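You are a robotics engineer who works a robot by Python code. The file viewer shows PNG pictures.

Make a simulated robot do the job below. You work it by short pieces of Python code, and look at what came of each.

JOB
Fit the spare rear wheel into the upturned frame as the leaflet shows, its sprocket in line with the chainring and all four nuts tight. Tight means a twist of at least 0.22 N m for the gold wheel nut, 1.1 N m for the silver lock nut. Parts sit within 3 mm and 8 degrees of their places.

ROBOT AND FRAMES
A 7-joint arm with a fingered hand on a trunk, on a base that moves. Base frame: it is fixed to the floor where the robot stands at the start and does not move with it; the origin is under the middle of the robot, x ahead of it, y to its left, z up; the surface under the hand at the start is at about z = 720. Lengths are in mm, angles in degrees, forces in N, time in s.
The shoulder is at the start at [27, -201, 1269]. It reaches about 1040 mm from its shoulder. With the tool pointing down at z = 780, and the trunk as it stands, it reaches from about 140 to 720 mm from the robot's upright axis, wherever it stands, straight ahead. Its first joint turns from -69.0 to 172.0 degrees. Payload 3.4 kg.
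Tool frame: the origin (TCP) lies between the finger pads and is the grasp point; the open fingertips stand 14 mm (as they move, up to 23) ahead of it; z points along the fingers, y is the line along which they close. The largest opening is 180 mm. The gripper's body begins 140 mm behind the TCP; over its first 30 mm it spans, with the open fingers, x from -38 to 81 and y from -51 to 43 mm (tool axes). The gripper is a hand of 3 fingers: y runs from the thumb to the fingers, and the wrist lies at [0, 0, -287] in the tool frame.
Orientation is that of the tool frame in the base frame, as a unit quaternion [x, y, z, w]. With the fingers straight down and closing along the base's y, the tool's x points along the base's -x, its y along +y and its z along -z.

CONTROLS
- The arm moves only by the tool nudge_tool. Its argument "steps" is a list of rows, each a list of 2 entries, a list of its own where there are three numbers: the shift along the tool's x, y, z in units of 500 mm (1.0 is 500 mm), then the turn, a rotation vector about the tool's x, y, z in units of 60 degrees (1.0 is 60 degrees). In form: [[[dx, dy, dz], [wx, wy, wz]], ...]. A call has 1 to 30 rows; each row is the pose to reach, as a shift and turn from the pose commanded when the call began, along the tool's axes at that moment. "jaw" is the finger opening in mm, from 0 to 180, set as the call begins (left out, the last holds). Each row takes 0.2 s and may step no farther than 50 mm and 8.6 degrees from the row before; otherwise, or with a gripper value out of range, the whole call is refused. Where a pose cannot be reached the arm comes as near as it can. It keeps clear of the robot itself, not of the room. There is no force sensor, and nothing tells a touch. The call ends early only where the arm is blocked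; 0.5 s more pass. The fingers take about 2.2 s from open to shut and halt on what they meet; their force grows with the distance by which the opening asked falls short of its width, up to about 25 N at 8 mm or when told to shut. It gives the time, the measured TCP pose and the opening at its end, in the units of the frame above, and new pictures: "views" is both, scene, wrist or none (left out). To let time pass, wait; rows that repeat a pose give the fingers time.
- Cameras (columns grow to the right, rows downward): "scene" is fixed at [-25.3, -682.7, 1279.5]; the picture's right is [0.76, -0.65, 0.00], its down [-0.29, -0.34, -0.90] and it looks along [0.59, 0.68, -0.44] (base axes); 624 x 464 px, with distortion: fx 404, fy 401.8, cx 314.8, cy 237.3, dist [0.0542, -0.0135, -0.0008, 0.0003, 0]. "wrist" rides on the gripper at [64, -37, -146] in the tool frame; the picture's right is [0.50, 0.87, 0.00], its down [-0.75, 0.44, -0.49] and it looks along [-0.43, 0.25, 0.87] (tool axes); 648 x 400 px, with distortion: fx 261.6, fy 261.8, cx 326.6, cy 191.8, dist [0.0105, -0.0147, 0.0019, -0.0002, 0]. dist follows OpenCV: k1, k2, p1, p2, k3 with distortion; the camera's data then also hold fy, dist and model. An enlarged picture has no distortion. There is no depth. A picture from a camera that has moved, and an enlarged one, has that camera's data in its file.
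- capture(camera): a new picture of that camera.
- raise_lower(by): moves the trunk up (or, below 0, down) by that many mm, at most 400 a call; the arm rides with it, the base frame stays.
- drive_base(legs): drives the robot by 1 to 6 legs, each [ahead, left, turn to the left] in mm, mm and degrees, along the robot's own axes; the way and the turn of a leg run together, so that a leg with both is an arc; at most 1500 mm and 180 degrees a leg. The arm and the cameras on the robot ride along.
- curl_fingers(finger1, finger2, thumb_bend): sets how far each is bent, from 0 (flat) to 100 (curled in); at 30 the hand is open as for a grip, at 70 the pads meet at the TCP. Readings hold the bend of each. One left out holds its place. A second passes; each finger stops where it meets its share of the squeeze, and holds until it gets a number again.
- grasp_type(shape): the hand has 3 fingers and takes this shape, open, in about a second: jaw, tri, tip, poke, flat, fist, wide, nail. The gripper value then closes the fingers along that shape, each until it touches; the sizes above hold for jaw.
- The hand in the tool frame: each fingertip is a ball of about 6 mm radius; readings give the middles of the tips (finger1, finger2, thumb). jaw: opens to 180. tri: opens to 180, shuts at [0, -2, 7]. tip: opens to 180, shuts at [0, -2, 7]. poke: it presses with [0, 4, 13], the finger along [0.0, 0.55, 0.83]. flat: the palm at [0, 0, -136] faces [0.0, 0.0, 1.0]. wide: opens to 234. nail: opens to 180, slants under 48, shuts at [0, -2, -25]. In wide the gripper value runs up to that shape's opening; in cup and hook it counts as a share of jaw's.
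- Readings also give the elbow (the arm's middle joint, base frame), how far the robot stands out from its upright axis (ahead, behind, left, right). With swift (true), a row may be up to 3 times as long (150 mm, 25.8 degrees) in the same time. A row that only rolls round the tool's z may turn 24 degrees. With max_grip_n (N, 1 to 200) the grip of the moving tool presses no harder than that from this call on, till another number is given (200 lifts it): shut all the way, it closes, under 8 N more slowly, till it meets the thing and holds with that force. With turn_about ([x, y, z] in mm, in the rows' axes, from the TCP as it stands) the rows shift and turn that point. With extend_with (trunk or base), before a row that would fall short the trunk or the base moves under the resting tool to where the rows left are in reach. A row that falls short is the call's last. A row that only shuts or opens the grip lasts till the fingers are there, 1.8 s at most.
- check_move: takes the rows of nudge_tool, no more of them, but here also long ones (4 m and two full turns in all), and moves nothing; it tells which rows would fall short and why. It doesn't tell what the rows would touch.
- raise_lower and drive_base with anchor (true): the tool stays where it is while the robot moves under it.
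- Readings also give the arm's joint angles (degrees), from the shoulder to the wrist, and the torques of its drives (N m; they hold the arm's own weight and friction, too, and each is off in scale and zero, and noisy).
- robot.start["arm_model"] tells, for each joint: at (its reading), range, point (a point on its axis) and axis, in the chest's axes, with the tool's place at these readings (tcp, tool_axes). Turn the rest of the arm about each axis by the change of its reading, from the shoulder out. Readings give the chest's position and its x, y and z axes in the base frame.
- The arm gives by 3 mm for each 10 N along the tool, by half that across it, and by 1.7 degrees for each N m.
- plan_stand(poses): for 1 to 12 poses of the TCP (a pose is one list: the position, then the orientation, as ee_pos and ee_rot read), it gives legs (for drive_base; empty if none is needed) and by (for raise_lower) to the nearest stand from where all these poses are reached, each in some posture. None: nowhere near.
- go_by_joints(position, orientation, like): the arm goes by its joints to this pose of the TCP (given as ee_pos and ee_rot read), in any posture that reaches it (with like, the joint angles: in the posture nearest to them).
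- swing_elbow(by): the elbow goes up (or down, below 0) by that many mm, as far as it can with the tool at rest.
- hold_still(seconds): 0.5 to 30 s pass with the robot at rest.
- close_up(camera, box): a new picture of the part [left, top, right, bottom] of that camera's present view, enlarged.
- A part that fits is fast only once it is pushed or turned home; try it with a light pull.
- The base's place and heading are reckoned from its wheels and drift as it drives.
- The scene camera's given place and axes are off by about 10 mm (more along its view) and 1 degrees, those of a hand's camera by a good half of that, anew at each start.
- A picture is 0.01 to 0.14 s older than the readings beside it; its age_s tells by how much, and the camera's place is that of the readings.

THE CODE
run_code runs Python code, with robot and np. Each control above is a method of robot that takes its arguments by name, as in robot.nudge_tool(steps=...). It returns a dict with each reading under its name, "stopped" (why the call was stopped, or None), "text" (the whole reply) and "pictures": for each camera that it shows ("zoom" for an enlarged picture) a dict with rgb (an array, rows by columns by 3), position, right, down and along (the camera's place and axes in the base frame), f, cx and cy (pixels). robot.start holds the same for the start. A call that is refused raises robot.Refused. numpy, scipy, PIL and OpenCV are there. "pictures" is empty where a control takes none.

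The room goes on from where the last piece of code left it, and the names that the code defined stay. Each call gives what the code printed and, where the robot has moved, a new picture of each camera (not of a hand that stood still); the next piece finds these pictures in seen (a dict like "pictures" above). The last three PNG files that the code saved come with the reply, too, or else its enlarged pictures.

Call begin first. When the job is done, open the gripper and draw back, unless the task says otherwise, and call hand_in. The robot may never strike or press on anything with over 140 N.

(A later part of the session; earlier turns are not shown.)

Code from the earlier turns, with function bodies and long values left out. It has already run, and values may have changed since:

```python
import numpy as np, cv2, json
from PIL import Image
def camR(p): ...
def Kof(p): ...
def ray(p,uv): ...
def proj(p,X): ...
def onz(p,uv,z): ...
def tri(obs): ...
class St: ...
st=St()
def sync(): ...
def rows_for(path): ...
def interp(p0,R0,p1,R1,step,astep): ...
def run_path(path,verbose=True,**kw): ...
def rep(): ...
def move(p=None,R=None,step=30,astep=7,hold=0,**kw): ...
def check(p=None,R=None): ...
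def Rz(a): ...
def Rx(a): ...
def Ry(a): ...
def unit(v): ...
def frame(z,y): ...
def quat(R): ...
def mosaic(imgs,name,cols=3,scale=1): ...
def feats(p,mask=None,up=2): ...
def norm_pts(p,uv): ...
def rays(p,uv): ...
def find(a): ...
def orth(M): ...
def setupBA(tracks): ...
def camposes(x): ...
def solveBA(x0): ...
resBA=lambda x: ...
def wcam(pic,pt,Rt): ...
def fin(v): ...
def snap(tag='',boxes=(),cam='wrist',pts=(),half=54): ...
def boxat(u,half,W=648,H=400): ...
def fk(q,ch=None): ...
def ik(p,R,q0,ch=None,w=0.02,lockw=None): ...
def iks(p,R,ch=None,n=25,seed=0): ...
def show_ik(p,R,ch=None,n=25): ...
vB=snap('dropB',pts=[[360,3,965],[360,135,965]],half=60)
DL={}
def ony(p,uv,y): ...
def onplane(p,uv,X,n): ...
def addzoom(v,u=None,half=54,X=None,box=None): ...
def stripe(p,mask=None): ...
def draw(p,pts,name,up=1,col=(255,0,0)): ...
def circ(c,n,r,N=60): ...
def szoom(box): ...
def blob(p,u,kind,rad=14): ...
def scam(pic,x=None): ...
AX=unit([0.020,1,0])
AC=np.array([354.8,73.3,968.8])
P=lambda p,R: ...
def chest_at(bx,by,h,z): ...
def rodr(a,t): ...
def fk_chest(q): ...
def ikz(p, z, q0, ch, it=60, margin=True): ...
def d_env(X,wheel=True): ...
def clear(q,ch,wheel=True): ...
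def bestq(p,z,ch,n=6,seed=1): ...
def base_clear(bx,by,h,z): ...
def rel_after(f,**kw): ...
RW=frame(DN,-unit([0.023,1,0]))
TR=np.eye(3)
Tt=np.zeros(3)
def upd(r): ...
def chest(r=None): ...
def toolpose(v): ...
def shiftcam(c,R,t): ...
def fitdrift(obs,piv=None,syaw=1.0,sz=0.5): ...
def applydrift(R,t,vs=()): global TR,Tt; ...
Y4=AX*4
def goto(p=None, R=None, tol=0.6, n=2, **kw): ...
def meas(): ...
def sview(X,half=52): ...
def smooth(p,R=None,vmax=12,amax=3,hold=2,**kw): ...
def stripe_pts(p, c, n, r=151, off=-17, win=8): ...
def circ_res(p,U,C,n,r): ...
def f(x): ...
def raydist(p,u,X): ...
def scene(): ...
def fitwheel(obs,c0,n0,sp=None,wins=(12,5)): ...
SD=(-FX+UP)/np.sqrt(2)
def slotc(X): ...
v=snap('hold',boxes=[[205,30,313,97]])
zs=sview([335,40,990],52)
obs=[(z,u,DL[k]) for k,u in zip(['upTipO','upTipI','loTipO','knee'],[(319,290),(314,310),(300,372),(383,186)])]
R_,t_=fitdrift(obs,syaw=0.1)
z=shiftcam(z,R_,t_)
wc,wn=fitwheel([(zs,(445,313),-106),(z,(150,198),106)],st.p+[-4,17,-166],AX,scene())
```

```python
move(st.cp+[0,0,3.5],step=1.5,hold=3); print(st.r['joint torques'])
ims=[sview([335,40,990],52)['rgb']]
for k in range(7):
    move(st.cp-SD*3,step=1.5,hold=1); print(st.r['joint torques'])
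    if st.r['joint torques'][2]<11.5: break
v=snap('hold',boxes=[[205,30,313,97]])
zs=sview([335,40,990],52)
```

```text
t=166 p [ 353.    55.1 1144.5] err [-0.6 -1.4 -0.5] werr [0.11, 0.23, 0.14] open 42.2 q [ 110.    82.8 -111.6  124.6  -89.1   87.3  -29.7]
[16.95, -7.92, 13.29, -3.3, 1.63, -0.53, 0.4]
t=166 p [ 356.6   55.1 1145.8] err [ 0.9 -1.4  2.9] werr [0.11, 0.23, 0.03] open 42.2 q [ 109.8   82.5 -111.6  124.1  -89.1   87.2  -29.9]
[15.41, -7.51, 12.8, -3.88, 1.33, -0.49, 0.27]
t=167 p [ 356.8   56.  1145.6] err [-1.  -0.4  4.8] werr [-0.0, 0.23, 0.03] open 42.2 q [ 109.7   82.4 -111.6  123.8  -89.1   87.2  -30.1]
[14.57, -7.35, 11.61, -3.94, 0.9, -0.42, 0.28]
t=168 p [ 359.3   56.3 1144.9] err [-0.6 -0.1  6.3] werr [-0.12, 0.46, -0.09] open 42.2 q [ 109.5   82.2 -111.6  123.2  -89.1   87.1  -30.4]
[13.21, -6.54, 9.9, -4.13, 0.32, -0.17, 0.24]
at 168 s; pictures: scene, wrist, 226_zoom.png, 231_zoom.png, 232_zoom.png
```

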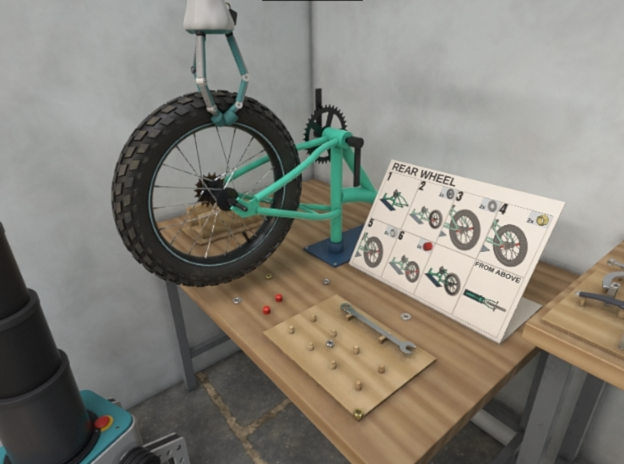

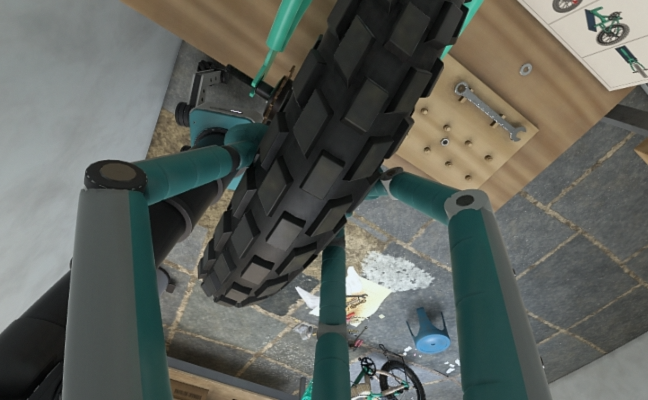

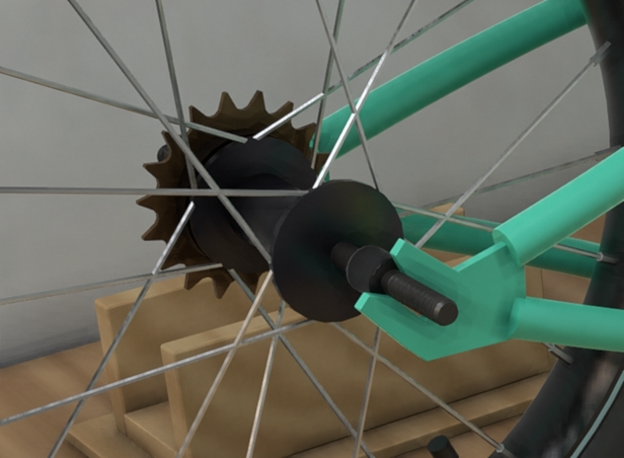

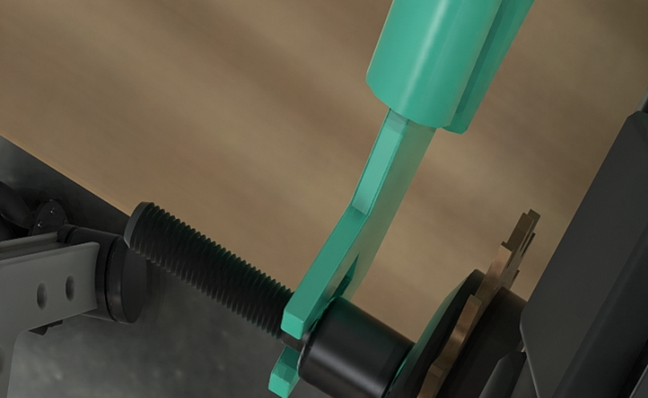

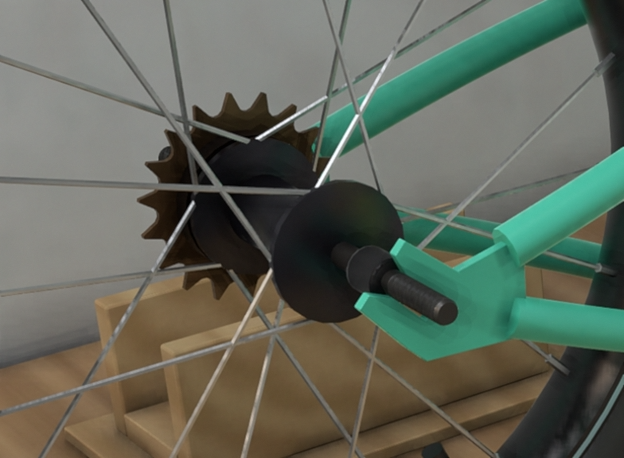

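```python
b=vB['zc'][0]
Image.fromarray(cv2.resize(b['rgb'][185:345,185:345],None,fx=6,fy=6,interpolation=cv2.INTER_CUBIC)).save('a.png')
for u in [(217,276),(255,259),(306,210),(332,233),(283,277),(265,317)]:
    print(u,slotc(onplane(b,u,AC-AX*73.3,AX)))
Image.fromarray(cv2.resize(zs['rgb'][220:380,330:490],None,fx=6,fy=6,interpolation=cv2.INTER_CUBIC)).save('b.png')
z=addzoom(v,box=[230,70,290,107])
Image.fromarray(cv2.resize(z['rgb'],None,fx=1.5,fy=1.5,interpolation=cv2.INTER_CUBIC)).save('c.png')
```

```text
(217, 276) [ 20.9   7.9 -73.3]
(255, 259) [ 12.3   4.3 -73.3]
(306, 210) [ -3.7   4.1 -73.3]
(332, 233) [ -3.8  -4.4 -73.3]
(283, 277) [ 11.2  -3.8 -73.3]
(265, 317) [ 21.1  -7.9 -73.3]
at 168 s; pictures: a.png, b.png, c.png
```

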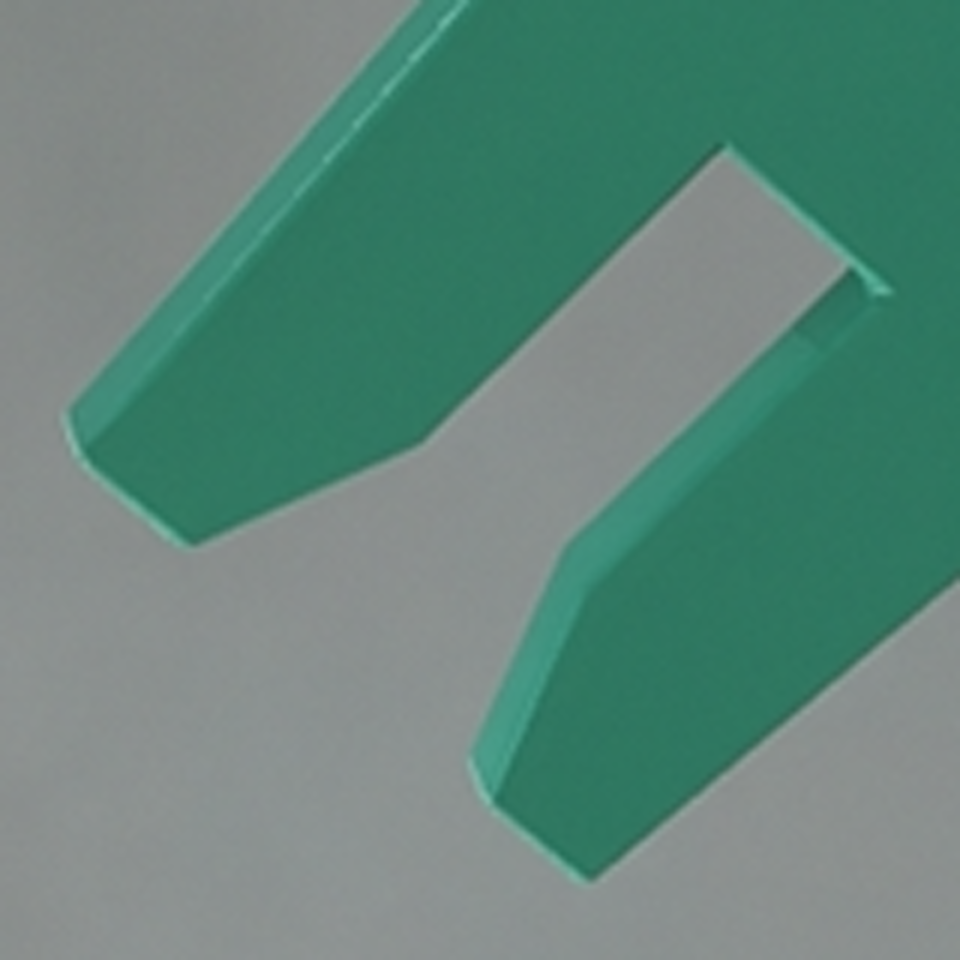

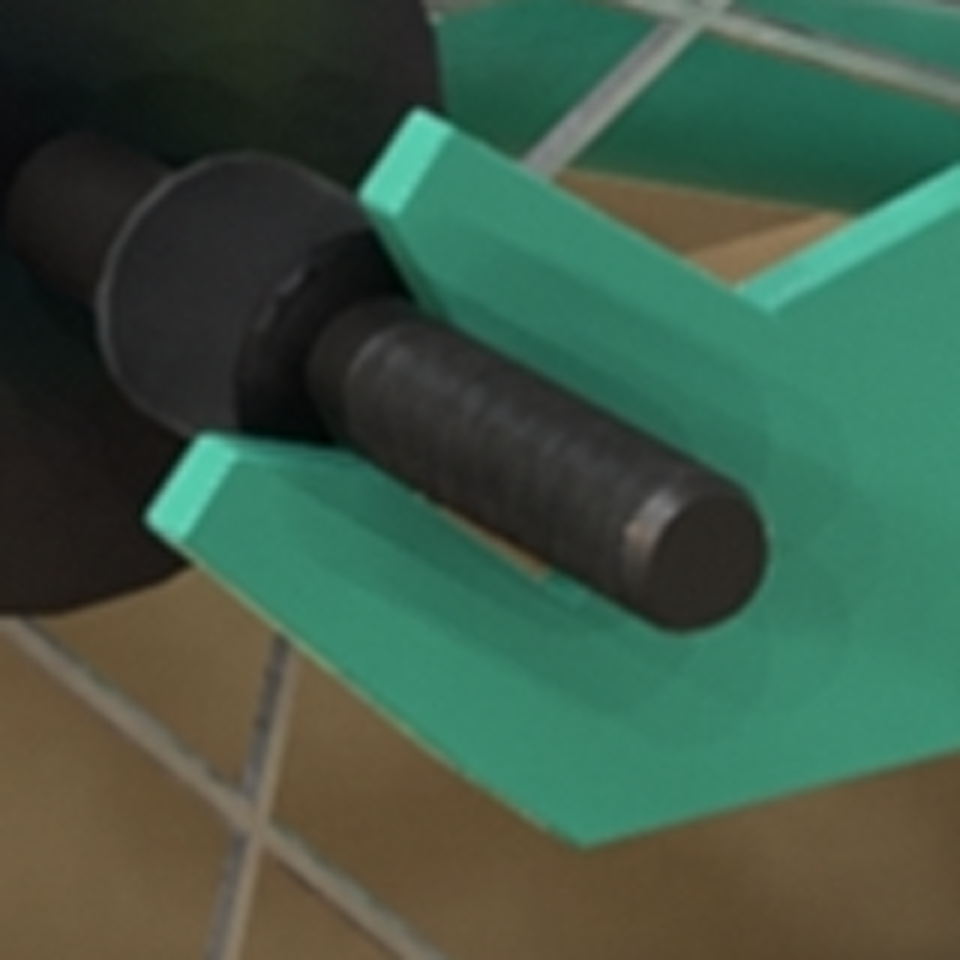

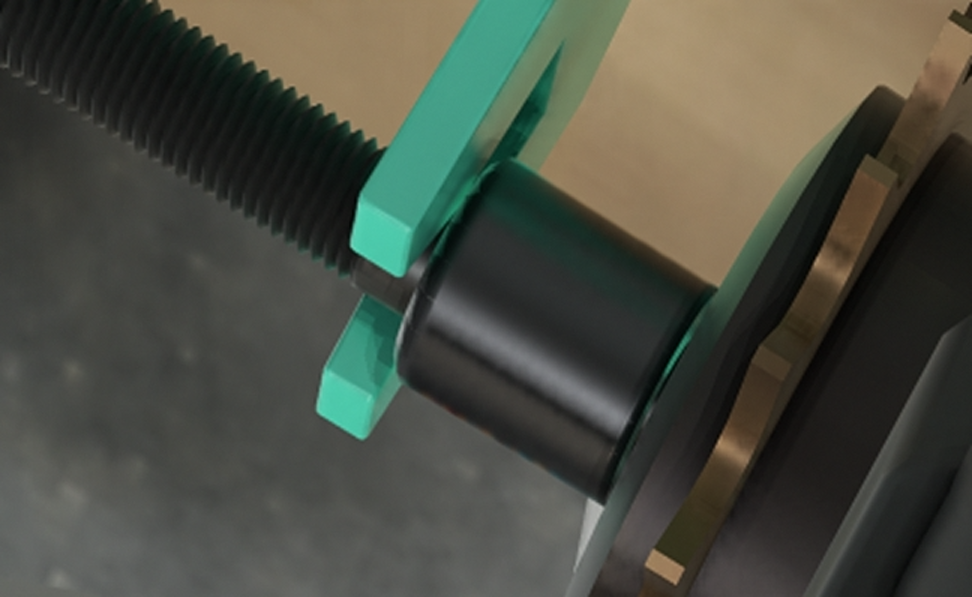

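```python
tmpl=cv2.cvtColor(zs['rgb'],cv2.COLOR_RGB2GRAY)[313-14:313+15,446-18:446+15].copy()
def tipR():
    z=sview([335,40,990],52); g=cv2.cvtColor(z['rgb'],cv2.COLOR_RGB2GRAY)
    r_=cv2.matchTemplate(g[250:380,380:520],tmpl,cv2.TM_CCOEFF_NORMED); _,mx,_,l=cv2.minMaxLoc(r_)
    u=(l[0]+380+18,l[1]+250+14); return u,round(mx,2),slotc(onplane(z,u,AC-AX*106,AX))
for k in range(5):
    move(st.cp+[0,0,2],step=2,hold=2,verbose=False); print(st.p,st.r['joint torques'],tipR())
```

```text
[ 359.2   54.8 1144.2] [14.62, -5.95, 10.82, -3.57, 0.4, -0.02, 0.31] ((446, 313), 0.99, array([  14.4,    0.1, -106. ]))
[ 359.3   55.7 1144.7] [15.3, -6.92, 11.97, -3.65, 0.76, -0.24, 0.36] ((446, 313), 0.98, array([  14.4,    0.1, -106. ]))
[ 359.1   54.3 1144.8] [17.26, -6.78, 13.91, -3.6, 1.29, -0.41, 0.35] ((447, 314), 0.98, array([  13.9,   -0. , -106. ]))
[ 359.3   54.1 1145.2] [19.36, -7.7, 16.0, -4.33, 1.78, -0.58, 0.37] ((447, 314), 0.98, array([  13.9,   -0. , -106. ]))
[ 359.7   54.3 1149.2] [18.91, -8.22, 16.1, -3.93, 1.89, -0.93, 0.46] ((442, 306), 0.98, array([  17.3,    1.2, -106. ]))
at 172 s; pictures: scene, wrist, 240_zoom.png, 242_zoom.png, 244_zoom.png
```

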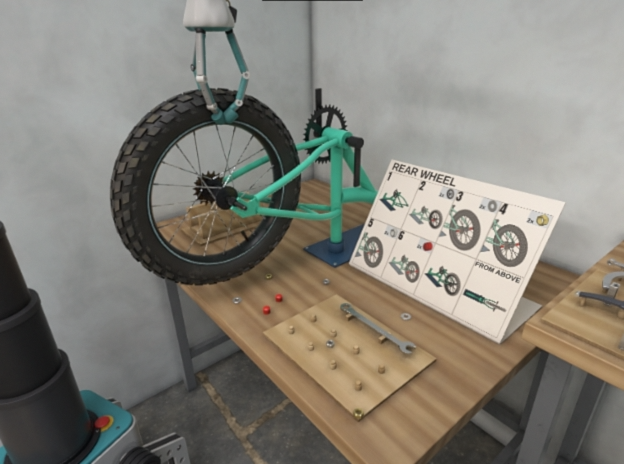

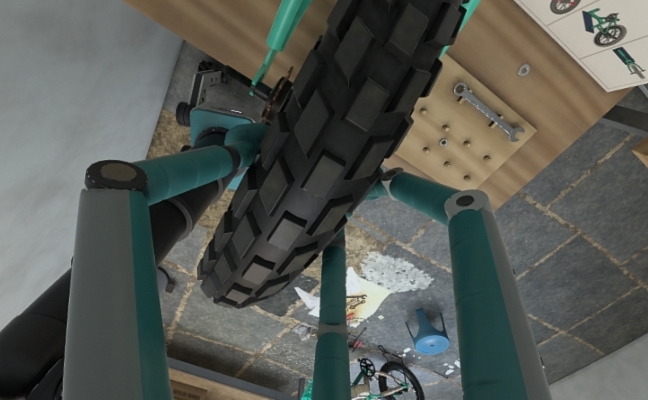

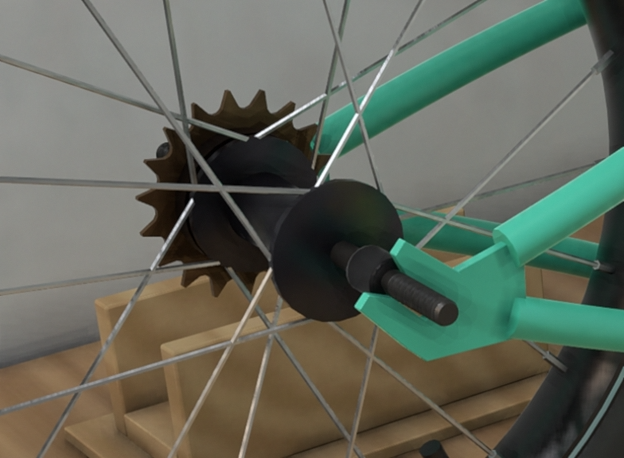

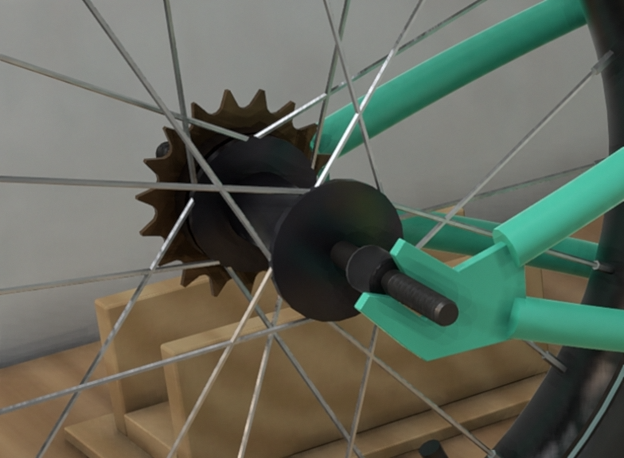

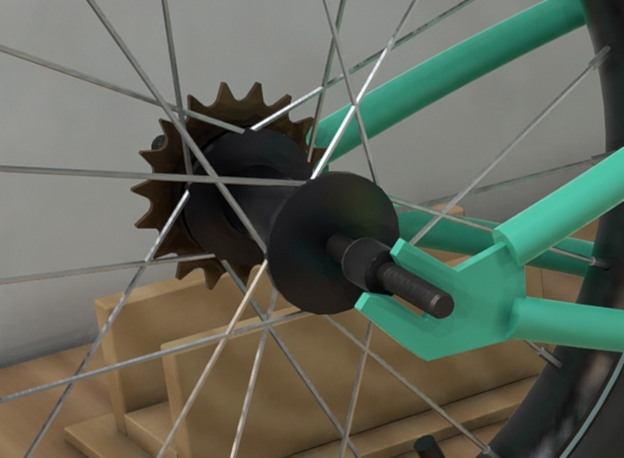

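```python
move(st.cp+[0,1,0],hold=1,verbose=False)
for k in range(7):
    move(st.cp+[0.7,0,-1.5],step=2,hold=2,verbose=False); print(st.p,st.p-st.cp,st.r['joint torques'],tipR())
v=snap('hold',boxes=[[205,40,313,107]])
```

```text
[ 360.1   55.8 1147.2] [-0.5 -1.6  0.1] [17.8, -8.17, 14.78, -3.83, 1.67, -1.27, 0.38] ((442, 306), 0.98, array([  17.3,    1.2, -106. ]))
[ 360.4   54.9 1146.5] [-0.9 -2.5  0.9] [17.96, -7.49, 14.89, -3.62, 1.7, -1.22, 0.3] ((444, 310), 0.99, array([  15.8,    0.5, -106. ]))
[ 360.4   54.9 1145. ] [-1.6 -2.5  0.9] [17.84, -7.16, 14.7, -3.51, 1.74, -1.1, 0.34] ((446, 314), 0.98, array([  14.2,   -0.2, -106. ]))
[ 361.7   56.1 1145. ] [-1.  -1.3  2.4] [17.07, -8.26, 13.87, -3.9, 1.56, -1.11, 0.39] ((446, 313), 0.99, array([  14.4,    0.1, -106. ]))
[ 361.9   56.3 1144.8] [-1.5 -1.1  3.7] [16.09, -7.67, 12.7, -3.87, 1.23, -0.89, 0.28] ((446, 313), 1.0, array([  14.4,    0.1, -106. ]))
[ 362.2   56.3 1144.2] [-1.9 -1.1  4.6] [14.49, -7.22, 11.13, -3.93, 0.81, -0.7, 0.3] ((446, 313), 0.99, array([  14.4,    0.1, -106. ]))
[ 363.6   57.  1144.1] [-1.2 -0.4  6. ] [13.24, -6.82, 9.79, -3.91, 0.53, -0.47, 0.21] ((446, 313), 0.99, array([  14.4,    0.1, -106. ]))
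at 177 s; pictures: scene, wrist, 258_zoom.png, 260_zoom.png, 262_zoom.png
```

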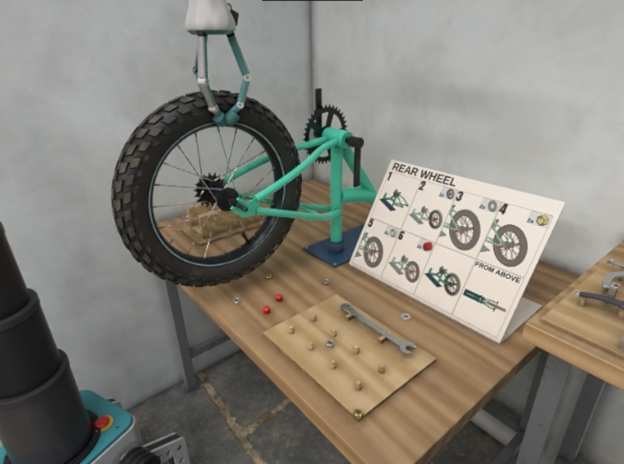

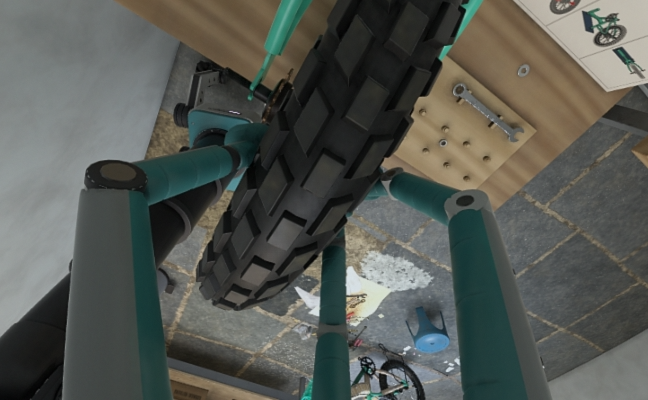

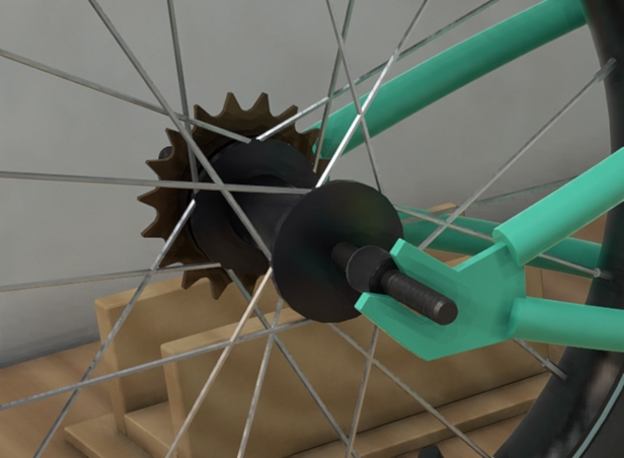

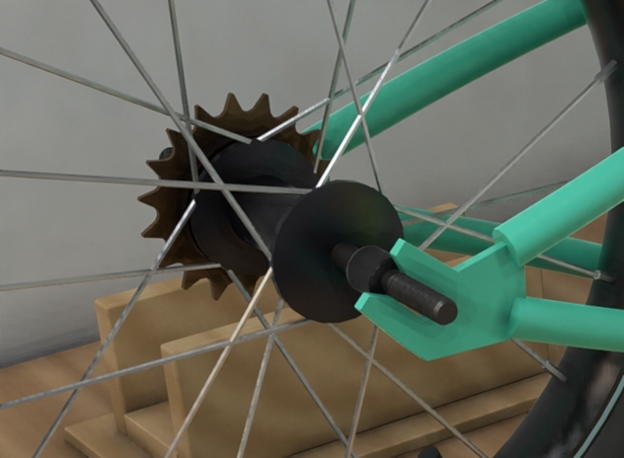

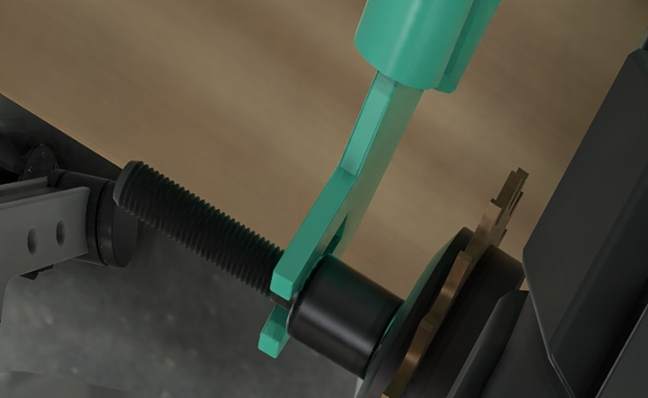

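```python
zs=sview([335,40,990],52)
z=v['zc'][0]
obs=[(z,u,DL[k]) for k,u in zip(['upTipO','upTipI','loTipO','knee'],[(294,279),(289,300),(276,359),(357,177)])]
R_,t_=fitdrift(obs,syaw=0.1); z=shiftcam(z,R_,t_)
Image.fromarray(cv2.resize(zs['rgb'][120:190,135:205],None,fx=10,fy=10,interpolation=cv2.INTER_CUBIC)).save('a.png')
X,e=tri([(z,(125,185)),(zs,(169,156))]); print(slotc(X),e)
print(slotc(onplane(zs,(392,282),AC-AX*68.5,AX)))
pts=np.r_[circ(AC+SD*14.4-AX*68.5,AX,8,30),circ(AC+SD*14.4-AX*106,AX,4,20),circ(AC+SD*14.4+AX*106,AX,4,20),circ(AC+SD*14.4+AX*68.5,AX,8,30)]
_=draw(zs,pts,'b.png',2); _=draw(z,pts,'c.png',2)
```

```text
drift [-0.02, 0.37, 0.01, 0.05] res mm [ 0.3  1.1 -0.1 -0.   0.1 -0.3 -0.2 -0.7]
[ 14.1   1.1 104.2] [0.2, 0.2]
[ 13.2   0.5 -68.5]
at 177 s; pictures: a.png, b.png, c.png
```

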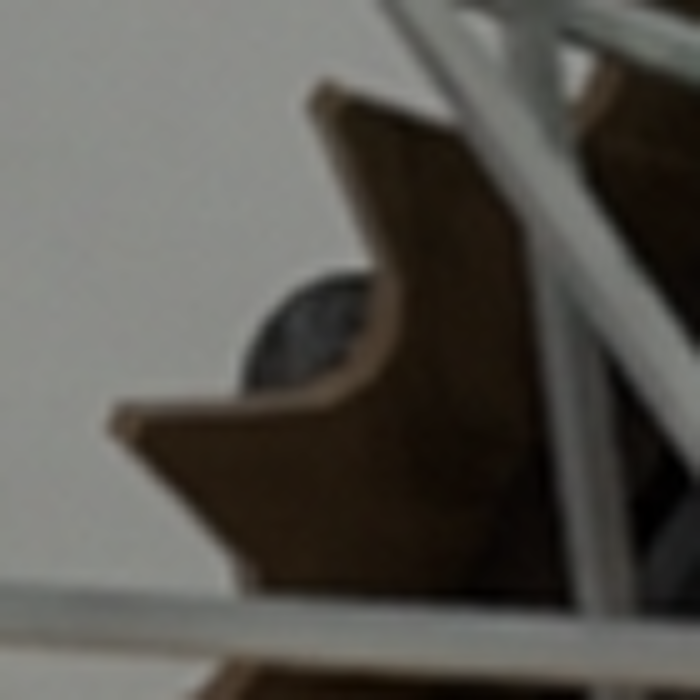

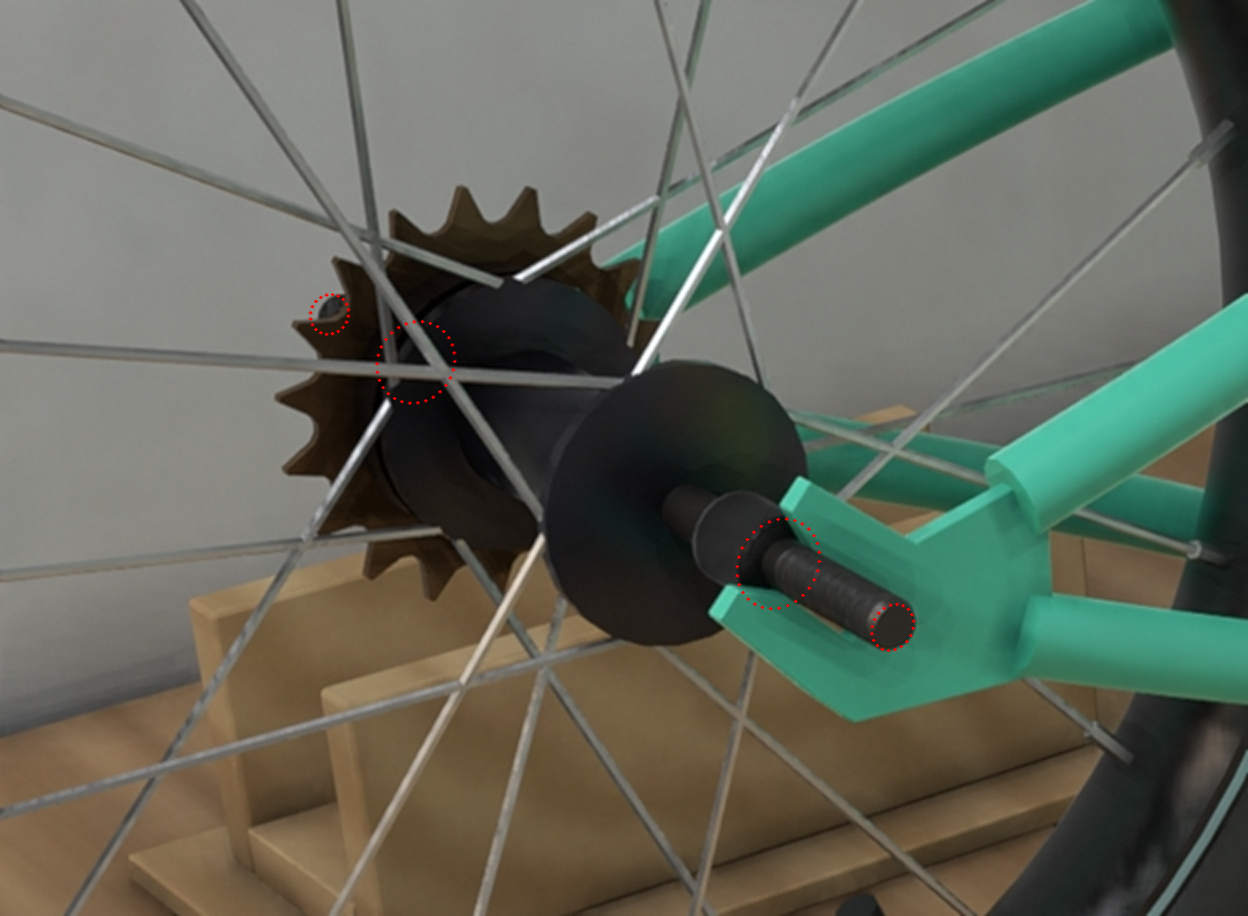

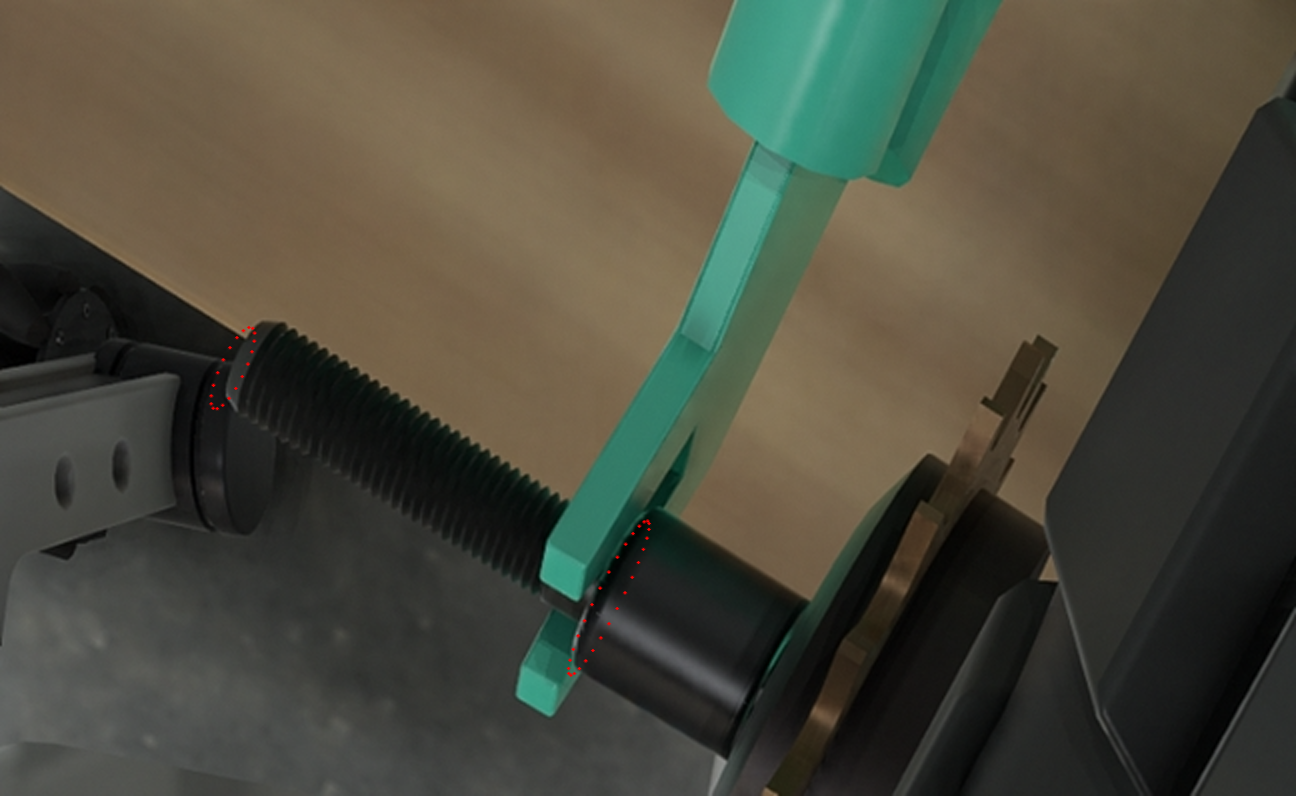

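```python
move(st.cp+[0,0,1.5],hold=1,verbose=False)
move(jaw=50,hold=4); print(tipR(),st.r['fingertips'],st.r['joint torques'])
move(jaw=70,hold=4); print(tipR(),st.r['fingertips'],st.r['joint torques'])
upd(robot.hold_still(seconds=3)); print(tipR())
```

```text
t=180 p [ 364.9   55.6 1140.8] err [ 0.1 -1.8  1.2] werr [-0.0, 0.11, -0.2] open 48.4 q [ 108.4   81.8 -111.1  122.5  -89.5   86.4  -30.6]
((446, 312), 0.98, array([  14.6,    0.4, -106. ])) [[4.1, 15.0, 3.6], [-3.9, 6.6, 6.2], [0.0, -47.6, 6.1]] [11.45, -7.0, 8.14, -3.36, 0.51, -0.15, 0.3]
t=183 p [ 365.6   57.5 1140.7] err [0.8 0.1 1.1] werr [-0.12, 0.11, -0.2] open 73.2 q [ 108.3   81.7 -111.1  122.4  -89.6   86.4  -30.7]
((446, 312), 0.98, array([  14.6,    0.4, -106. ])) [[36.2, 21.5, 7.4], [-35.8, 21.3, 7.0], [-0.5, -44.1, 6.9]] [11.77, -5.55, 7.73, -3.48, 0.21, 0.54, 0.26]
((446, 312), 0.98, array([  14.6,    0.4, -106. ]))
at 186 s; pictures: scene, wrist, 267_zoom.png, 269_zoom.png, 271_zoom.png
```

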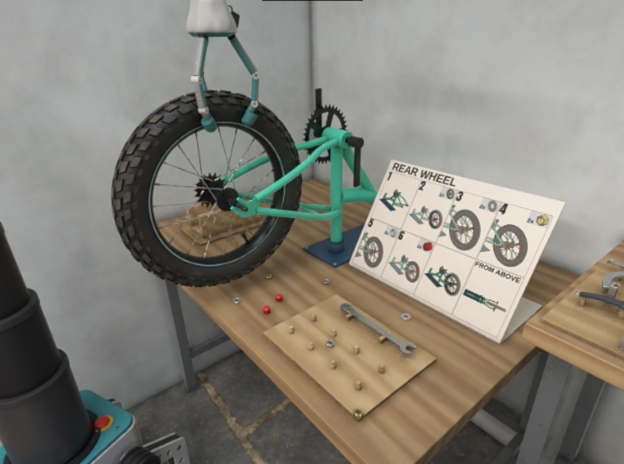

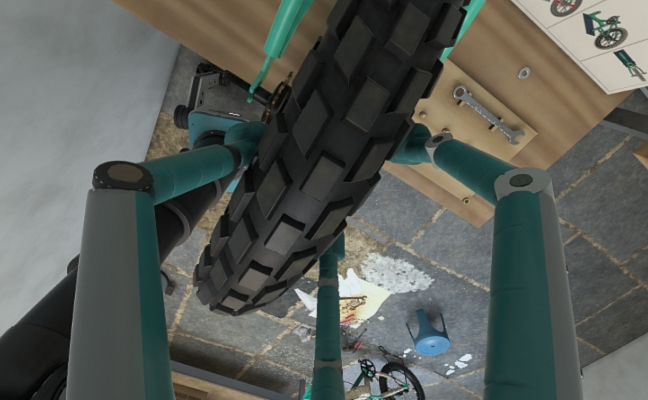

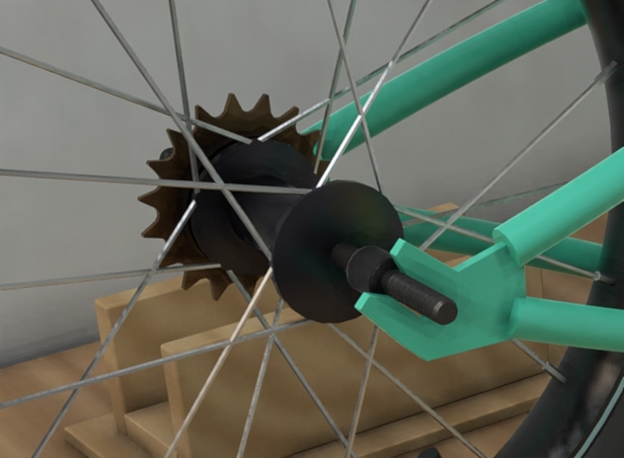

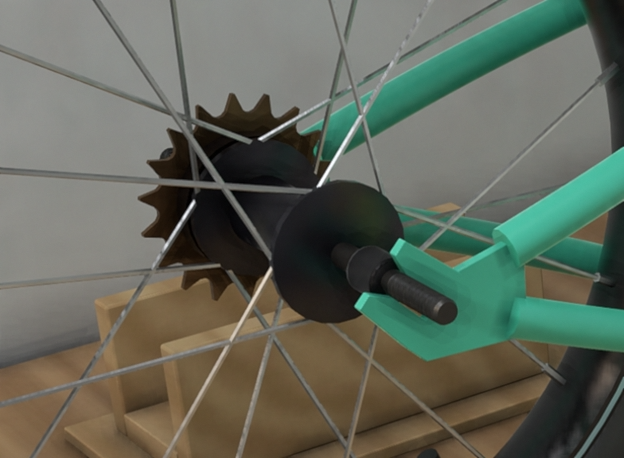

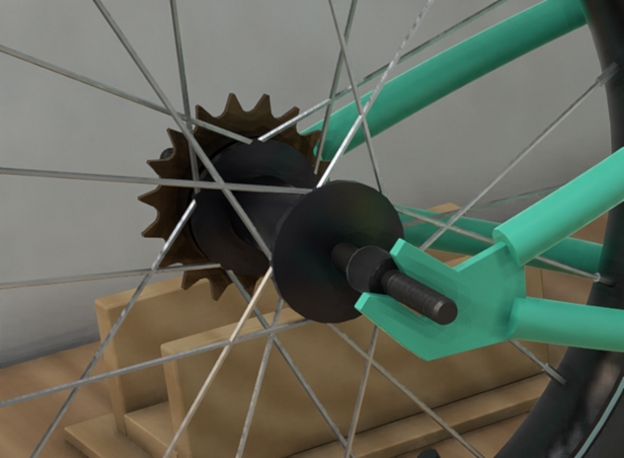

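```python
move(jaw=150,hold=6); print(tipR(),st.r['joint torques'])
upd(robot.hold_still(seconds=4)); print(tipR())
v=snap('hold',boxes=[[205,40,313,107]])
```

```text
t=188 p [ 364.8   55.9 1139.9] err [-0.  -1.5  0.3] werr [-0.0, 0.11, -0.2] open 151.0 q [ 108.3   81.8 -111.1  122.4  -89.5   86.4  -30.7]
((446, 312), 0.98, array([  14.6,    0.4, -106. ])) [11.97, -6.29, 8.41, -2.82, 0.62, -0.2, 0.31]
((446, 312), 0.98, array([  14.6,    0.4, -106. ]))
at 192 s; pictures: scene, wrist, 274_zoom.png, 276_zoom.png, 278_zoom.png
```

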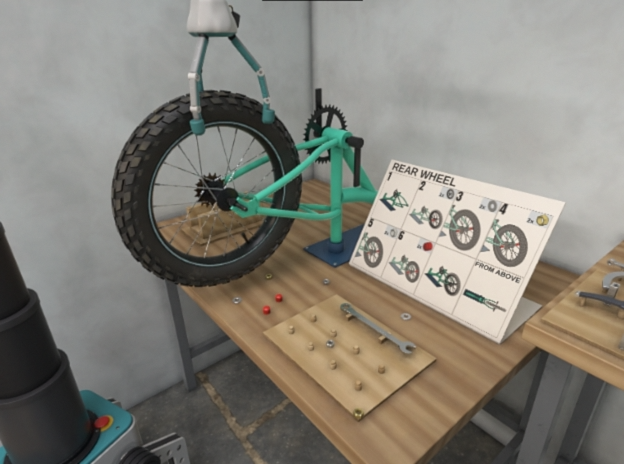

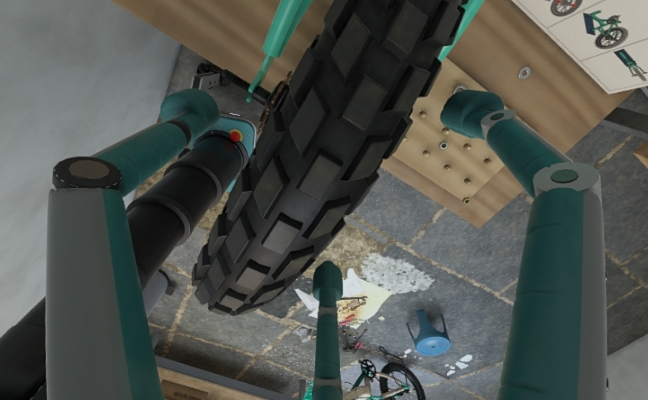

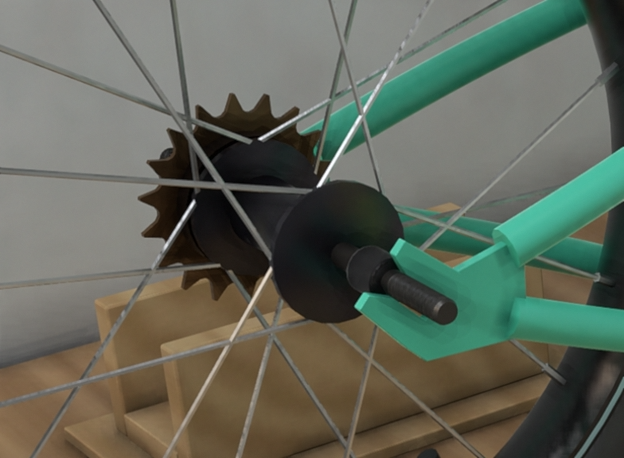

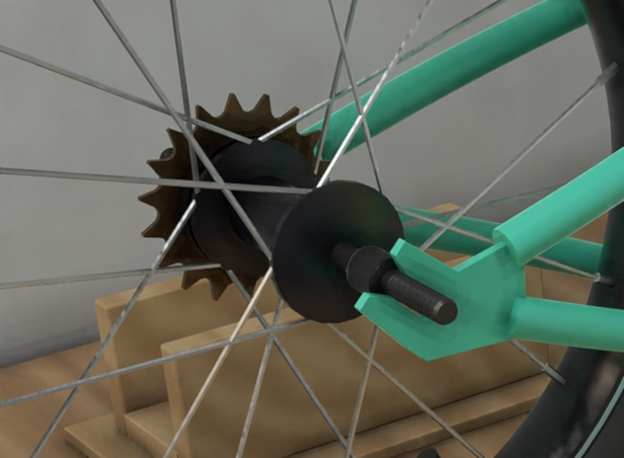

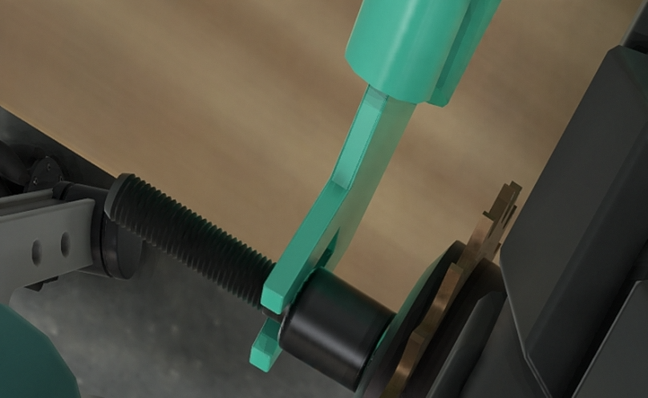

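```python
move(st.cp+[0,0,130],step=20)
move([560,60,1280],RW,hold=2)
v=snap('front',pts=[[560,73,950]],half=90)
```

```text
t=194 p [ 364.1   54.  1271.8] err [-0.7 -3.4  2.2] werr [0.11, 0.12, -0.32] open 151.1 q [ 124.4   79.4 -107.2  119.1  -76.6  101.7  -30.8]
t=196 p [ 561.2   56.5 1276.3] err [ 1.2 -3.5 -3.7] werr [0.0, 0.0, -0.05] open 151.1 q [ 115.2   61.9 -106.9   80.5  -79.7   97.4  -51.5]
at 196 s; pictures: scene, wrist, 283_zoom.png
```

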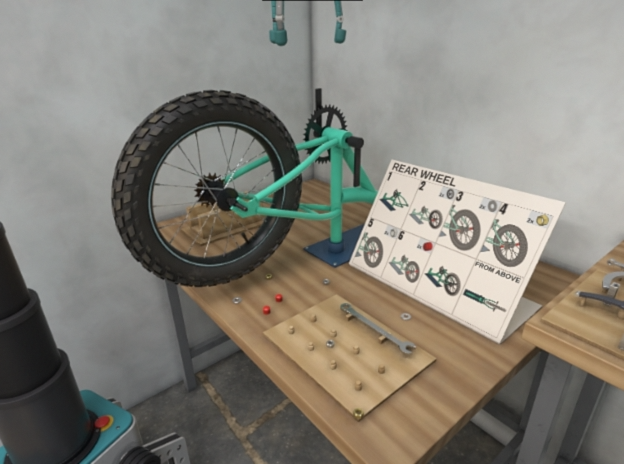

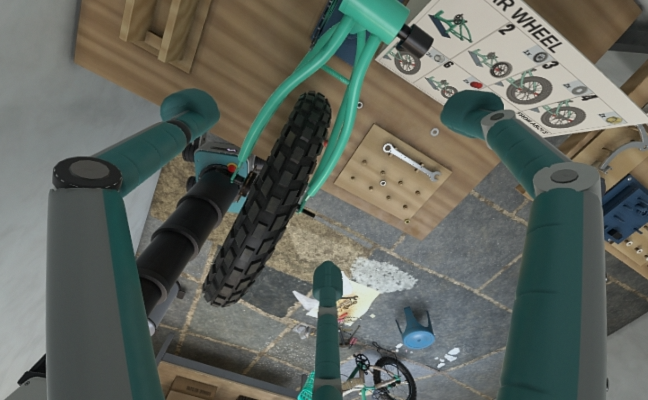

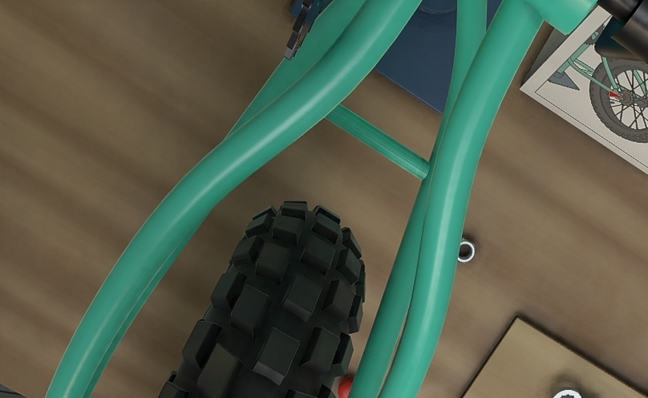

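```python
def base_world():
    bx,by,h=st.r['robot x, y, heading']; p=TR@np.array([bx,by,0])+Tt
    return p[0],p[1],h+np.degrees(np.arctan2(TR[1,0],TR[0,0]))
def drive_to(x,y,h,turn_first=True,**kw):
    bx,by,h0=base_world(); legs=[]
    dh=(h-h0+180)%360-180
    d=np.array([x-bx,y-by,0])
    if turn_first:
        e=Rz(-h)@d; legs=[[0,0,dh],[e[0],e[1],0]]
    else:
        e=Rz(-h0)@d; legs=[[e[0],e[1],0],[0,0,dh]]
    legs=[[float(round(a,1)) for a in l] for l in legs if np.abs(l).max()>0.5]
    return rel_after(robot.drive_base,legs=legs,**kw)
move([480,60,1330],RW)
drive_to(-380,150,0,turn_first=False)
RP=frame(-SD,-AX)
hub=AC+SD*13.3
for d in (260,200): print(check(hub+SD*d,RP))
show_ik(hub+SD*230,RP,n=10)
```

```text
t=198 p [ 480.2   59.3 1330. ] err [ 0.2 -0.7  0. ] werr [-0.0, -0.34, 0.07] open 151.1 q [ 122.7   67.4 -105.1   94.5  -76.9  104.2  -41.9]
None [-377.8, 146.4, 0.1] [-373.6, 139.8, 1435.6] [563.0, 281.0, 263.0, 626.0]
t=202 p [  88.3 -216.2 1327.3] err [0. 0. 0.] werr [0.0, 0.0, 0.0] open 151.1 q [ 122.7   67.3 -105.1   94.5  -76.8  104.4  -41.8]
every row is in reach
fingertips at the last pose, as now bent (base frame): [[214.0, 33.0, 1209.0], [116.0, 35.0, 1110.0], [168.0, 156.0, 1159.0]]
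every row is in reach
fingertips at the last pose, as now bent (base frame): [[257.0, 32.0, 1167.0], [158.0, 34.0, 1068.0], [211.0, 155.0, 1117.0]]
[  8. -23. -22. 124. -32. -93.  94.] elbow [-278.  107. 1095.] wrist [ -20.   81. 1344.]
[  8. -23. -22. 124. -32. -93.  94.] elbow [-278.  107. 1095.] wrist [ -20.   81. 1344.]
[  8. -23. -22. 124. -32. -93.  94.] elbow [-278.  107. 1095.] wrist [ -20.   81. 1344.]
[ 10. -14.  -6. 134. 164.  98. -95.] elbow [-263.   45. 1075.] wrist [ -20.   81. 1344.]
[  37.   28.  -38.  127. -164.  103.  -42.] elbow [-127. -218. 1172.] wrist [ -20.   81. 1344.]
[ 52.  37. -77. 133.  14. -99. 172.] elbow [ -96. -260. 1238.] wrist [ -20.   81. 1344.]
[  58.   38.  -62.  125. -151.   96.  -21.] elbow [ -76. -269. 1280.] wrist [ -20.   81. 1344.]
[  72.   41.  -99.  135.   22.  -92. -172.] elbow [ -61. -282. 1337.] wrist [ -20.   81. 1344.]
[  72.   41.  -99.  135.   22.  -92. -172.] elbow [ -61. -282. 1337.] wrist [ -20.   81. 1344.]
at 202 s; pictures: scene, wrist
```

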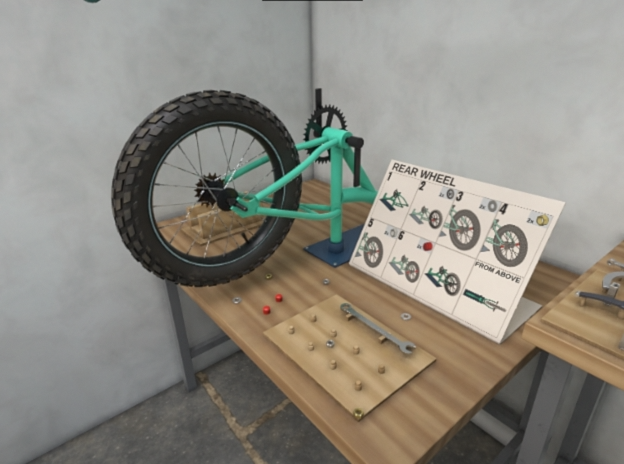

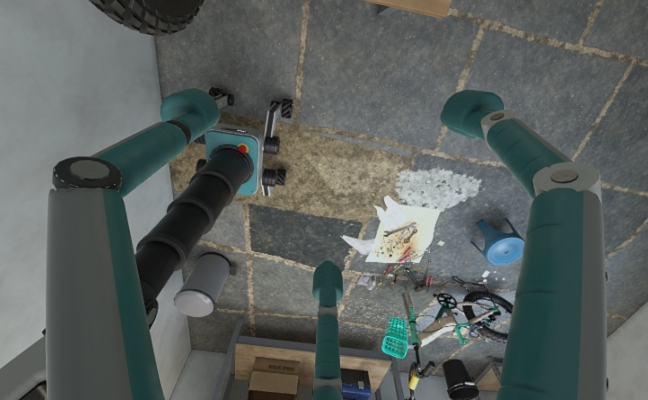

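```python
move(hub+SD*300+[0,0,60],RP,jaw=150)
goto(hub+SD*275,RP)
print(st.r['elbow'])
v=snap('push',pts=[AC+AX*75],half=54)
print(proj(v['zc'][0],[DL[k]+Y4 for k in ['upTipO','upTipI','loTipI','loTipO','knee']]),proj(v['zc'][0],hub+AX*104.3))
```

```text
t=205 p [ 130.6   76.8 1251.9] err [-2.7 -0.9  1.6] werr [-0.0, 0.08, -0.33] open 151.1 q [ 114.8   36.  -103.9  131.2 -119.4   83.4   10. ]
t=208 p [ 151.3   78.6 1170.9] err [-0.1 -0.4  1.3] werr [-0.0, 0.08, -0.33] open 151.1 q [ 106.6   33.8 -109.6  128.6 -131.2   80.7   13.7]
[-32.6, -243.7, 1520.9]
[[345.5 155.8]
 [331.9 178.7]
 [305.3 242.3]
 [293.7 262.5]
 [359.7 137.2]] [205.8 136.2]
at 208 s; pictures: scene, wrist, 297_zoom.png
```

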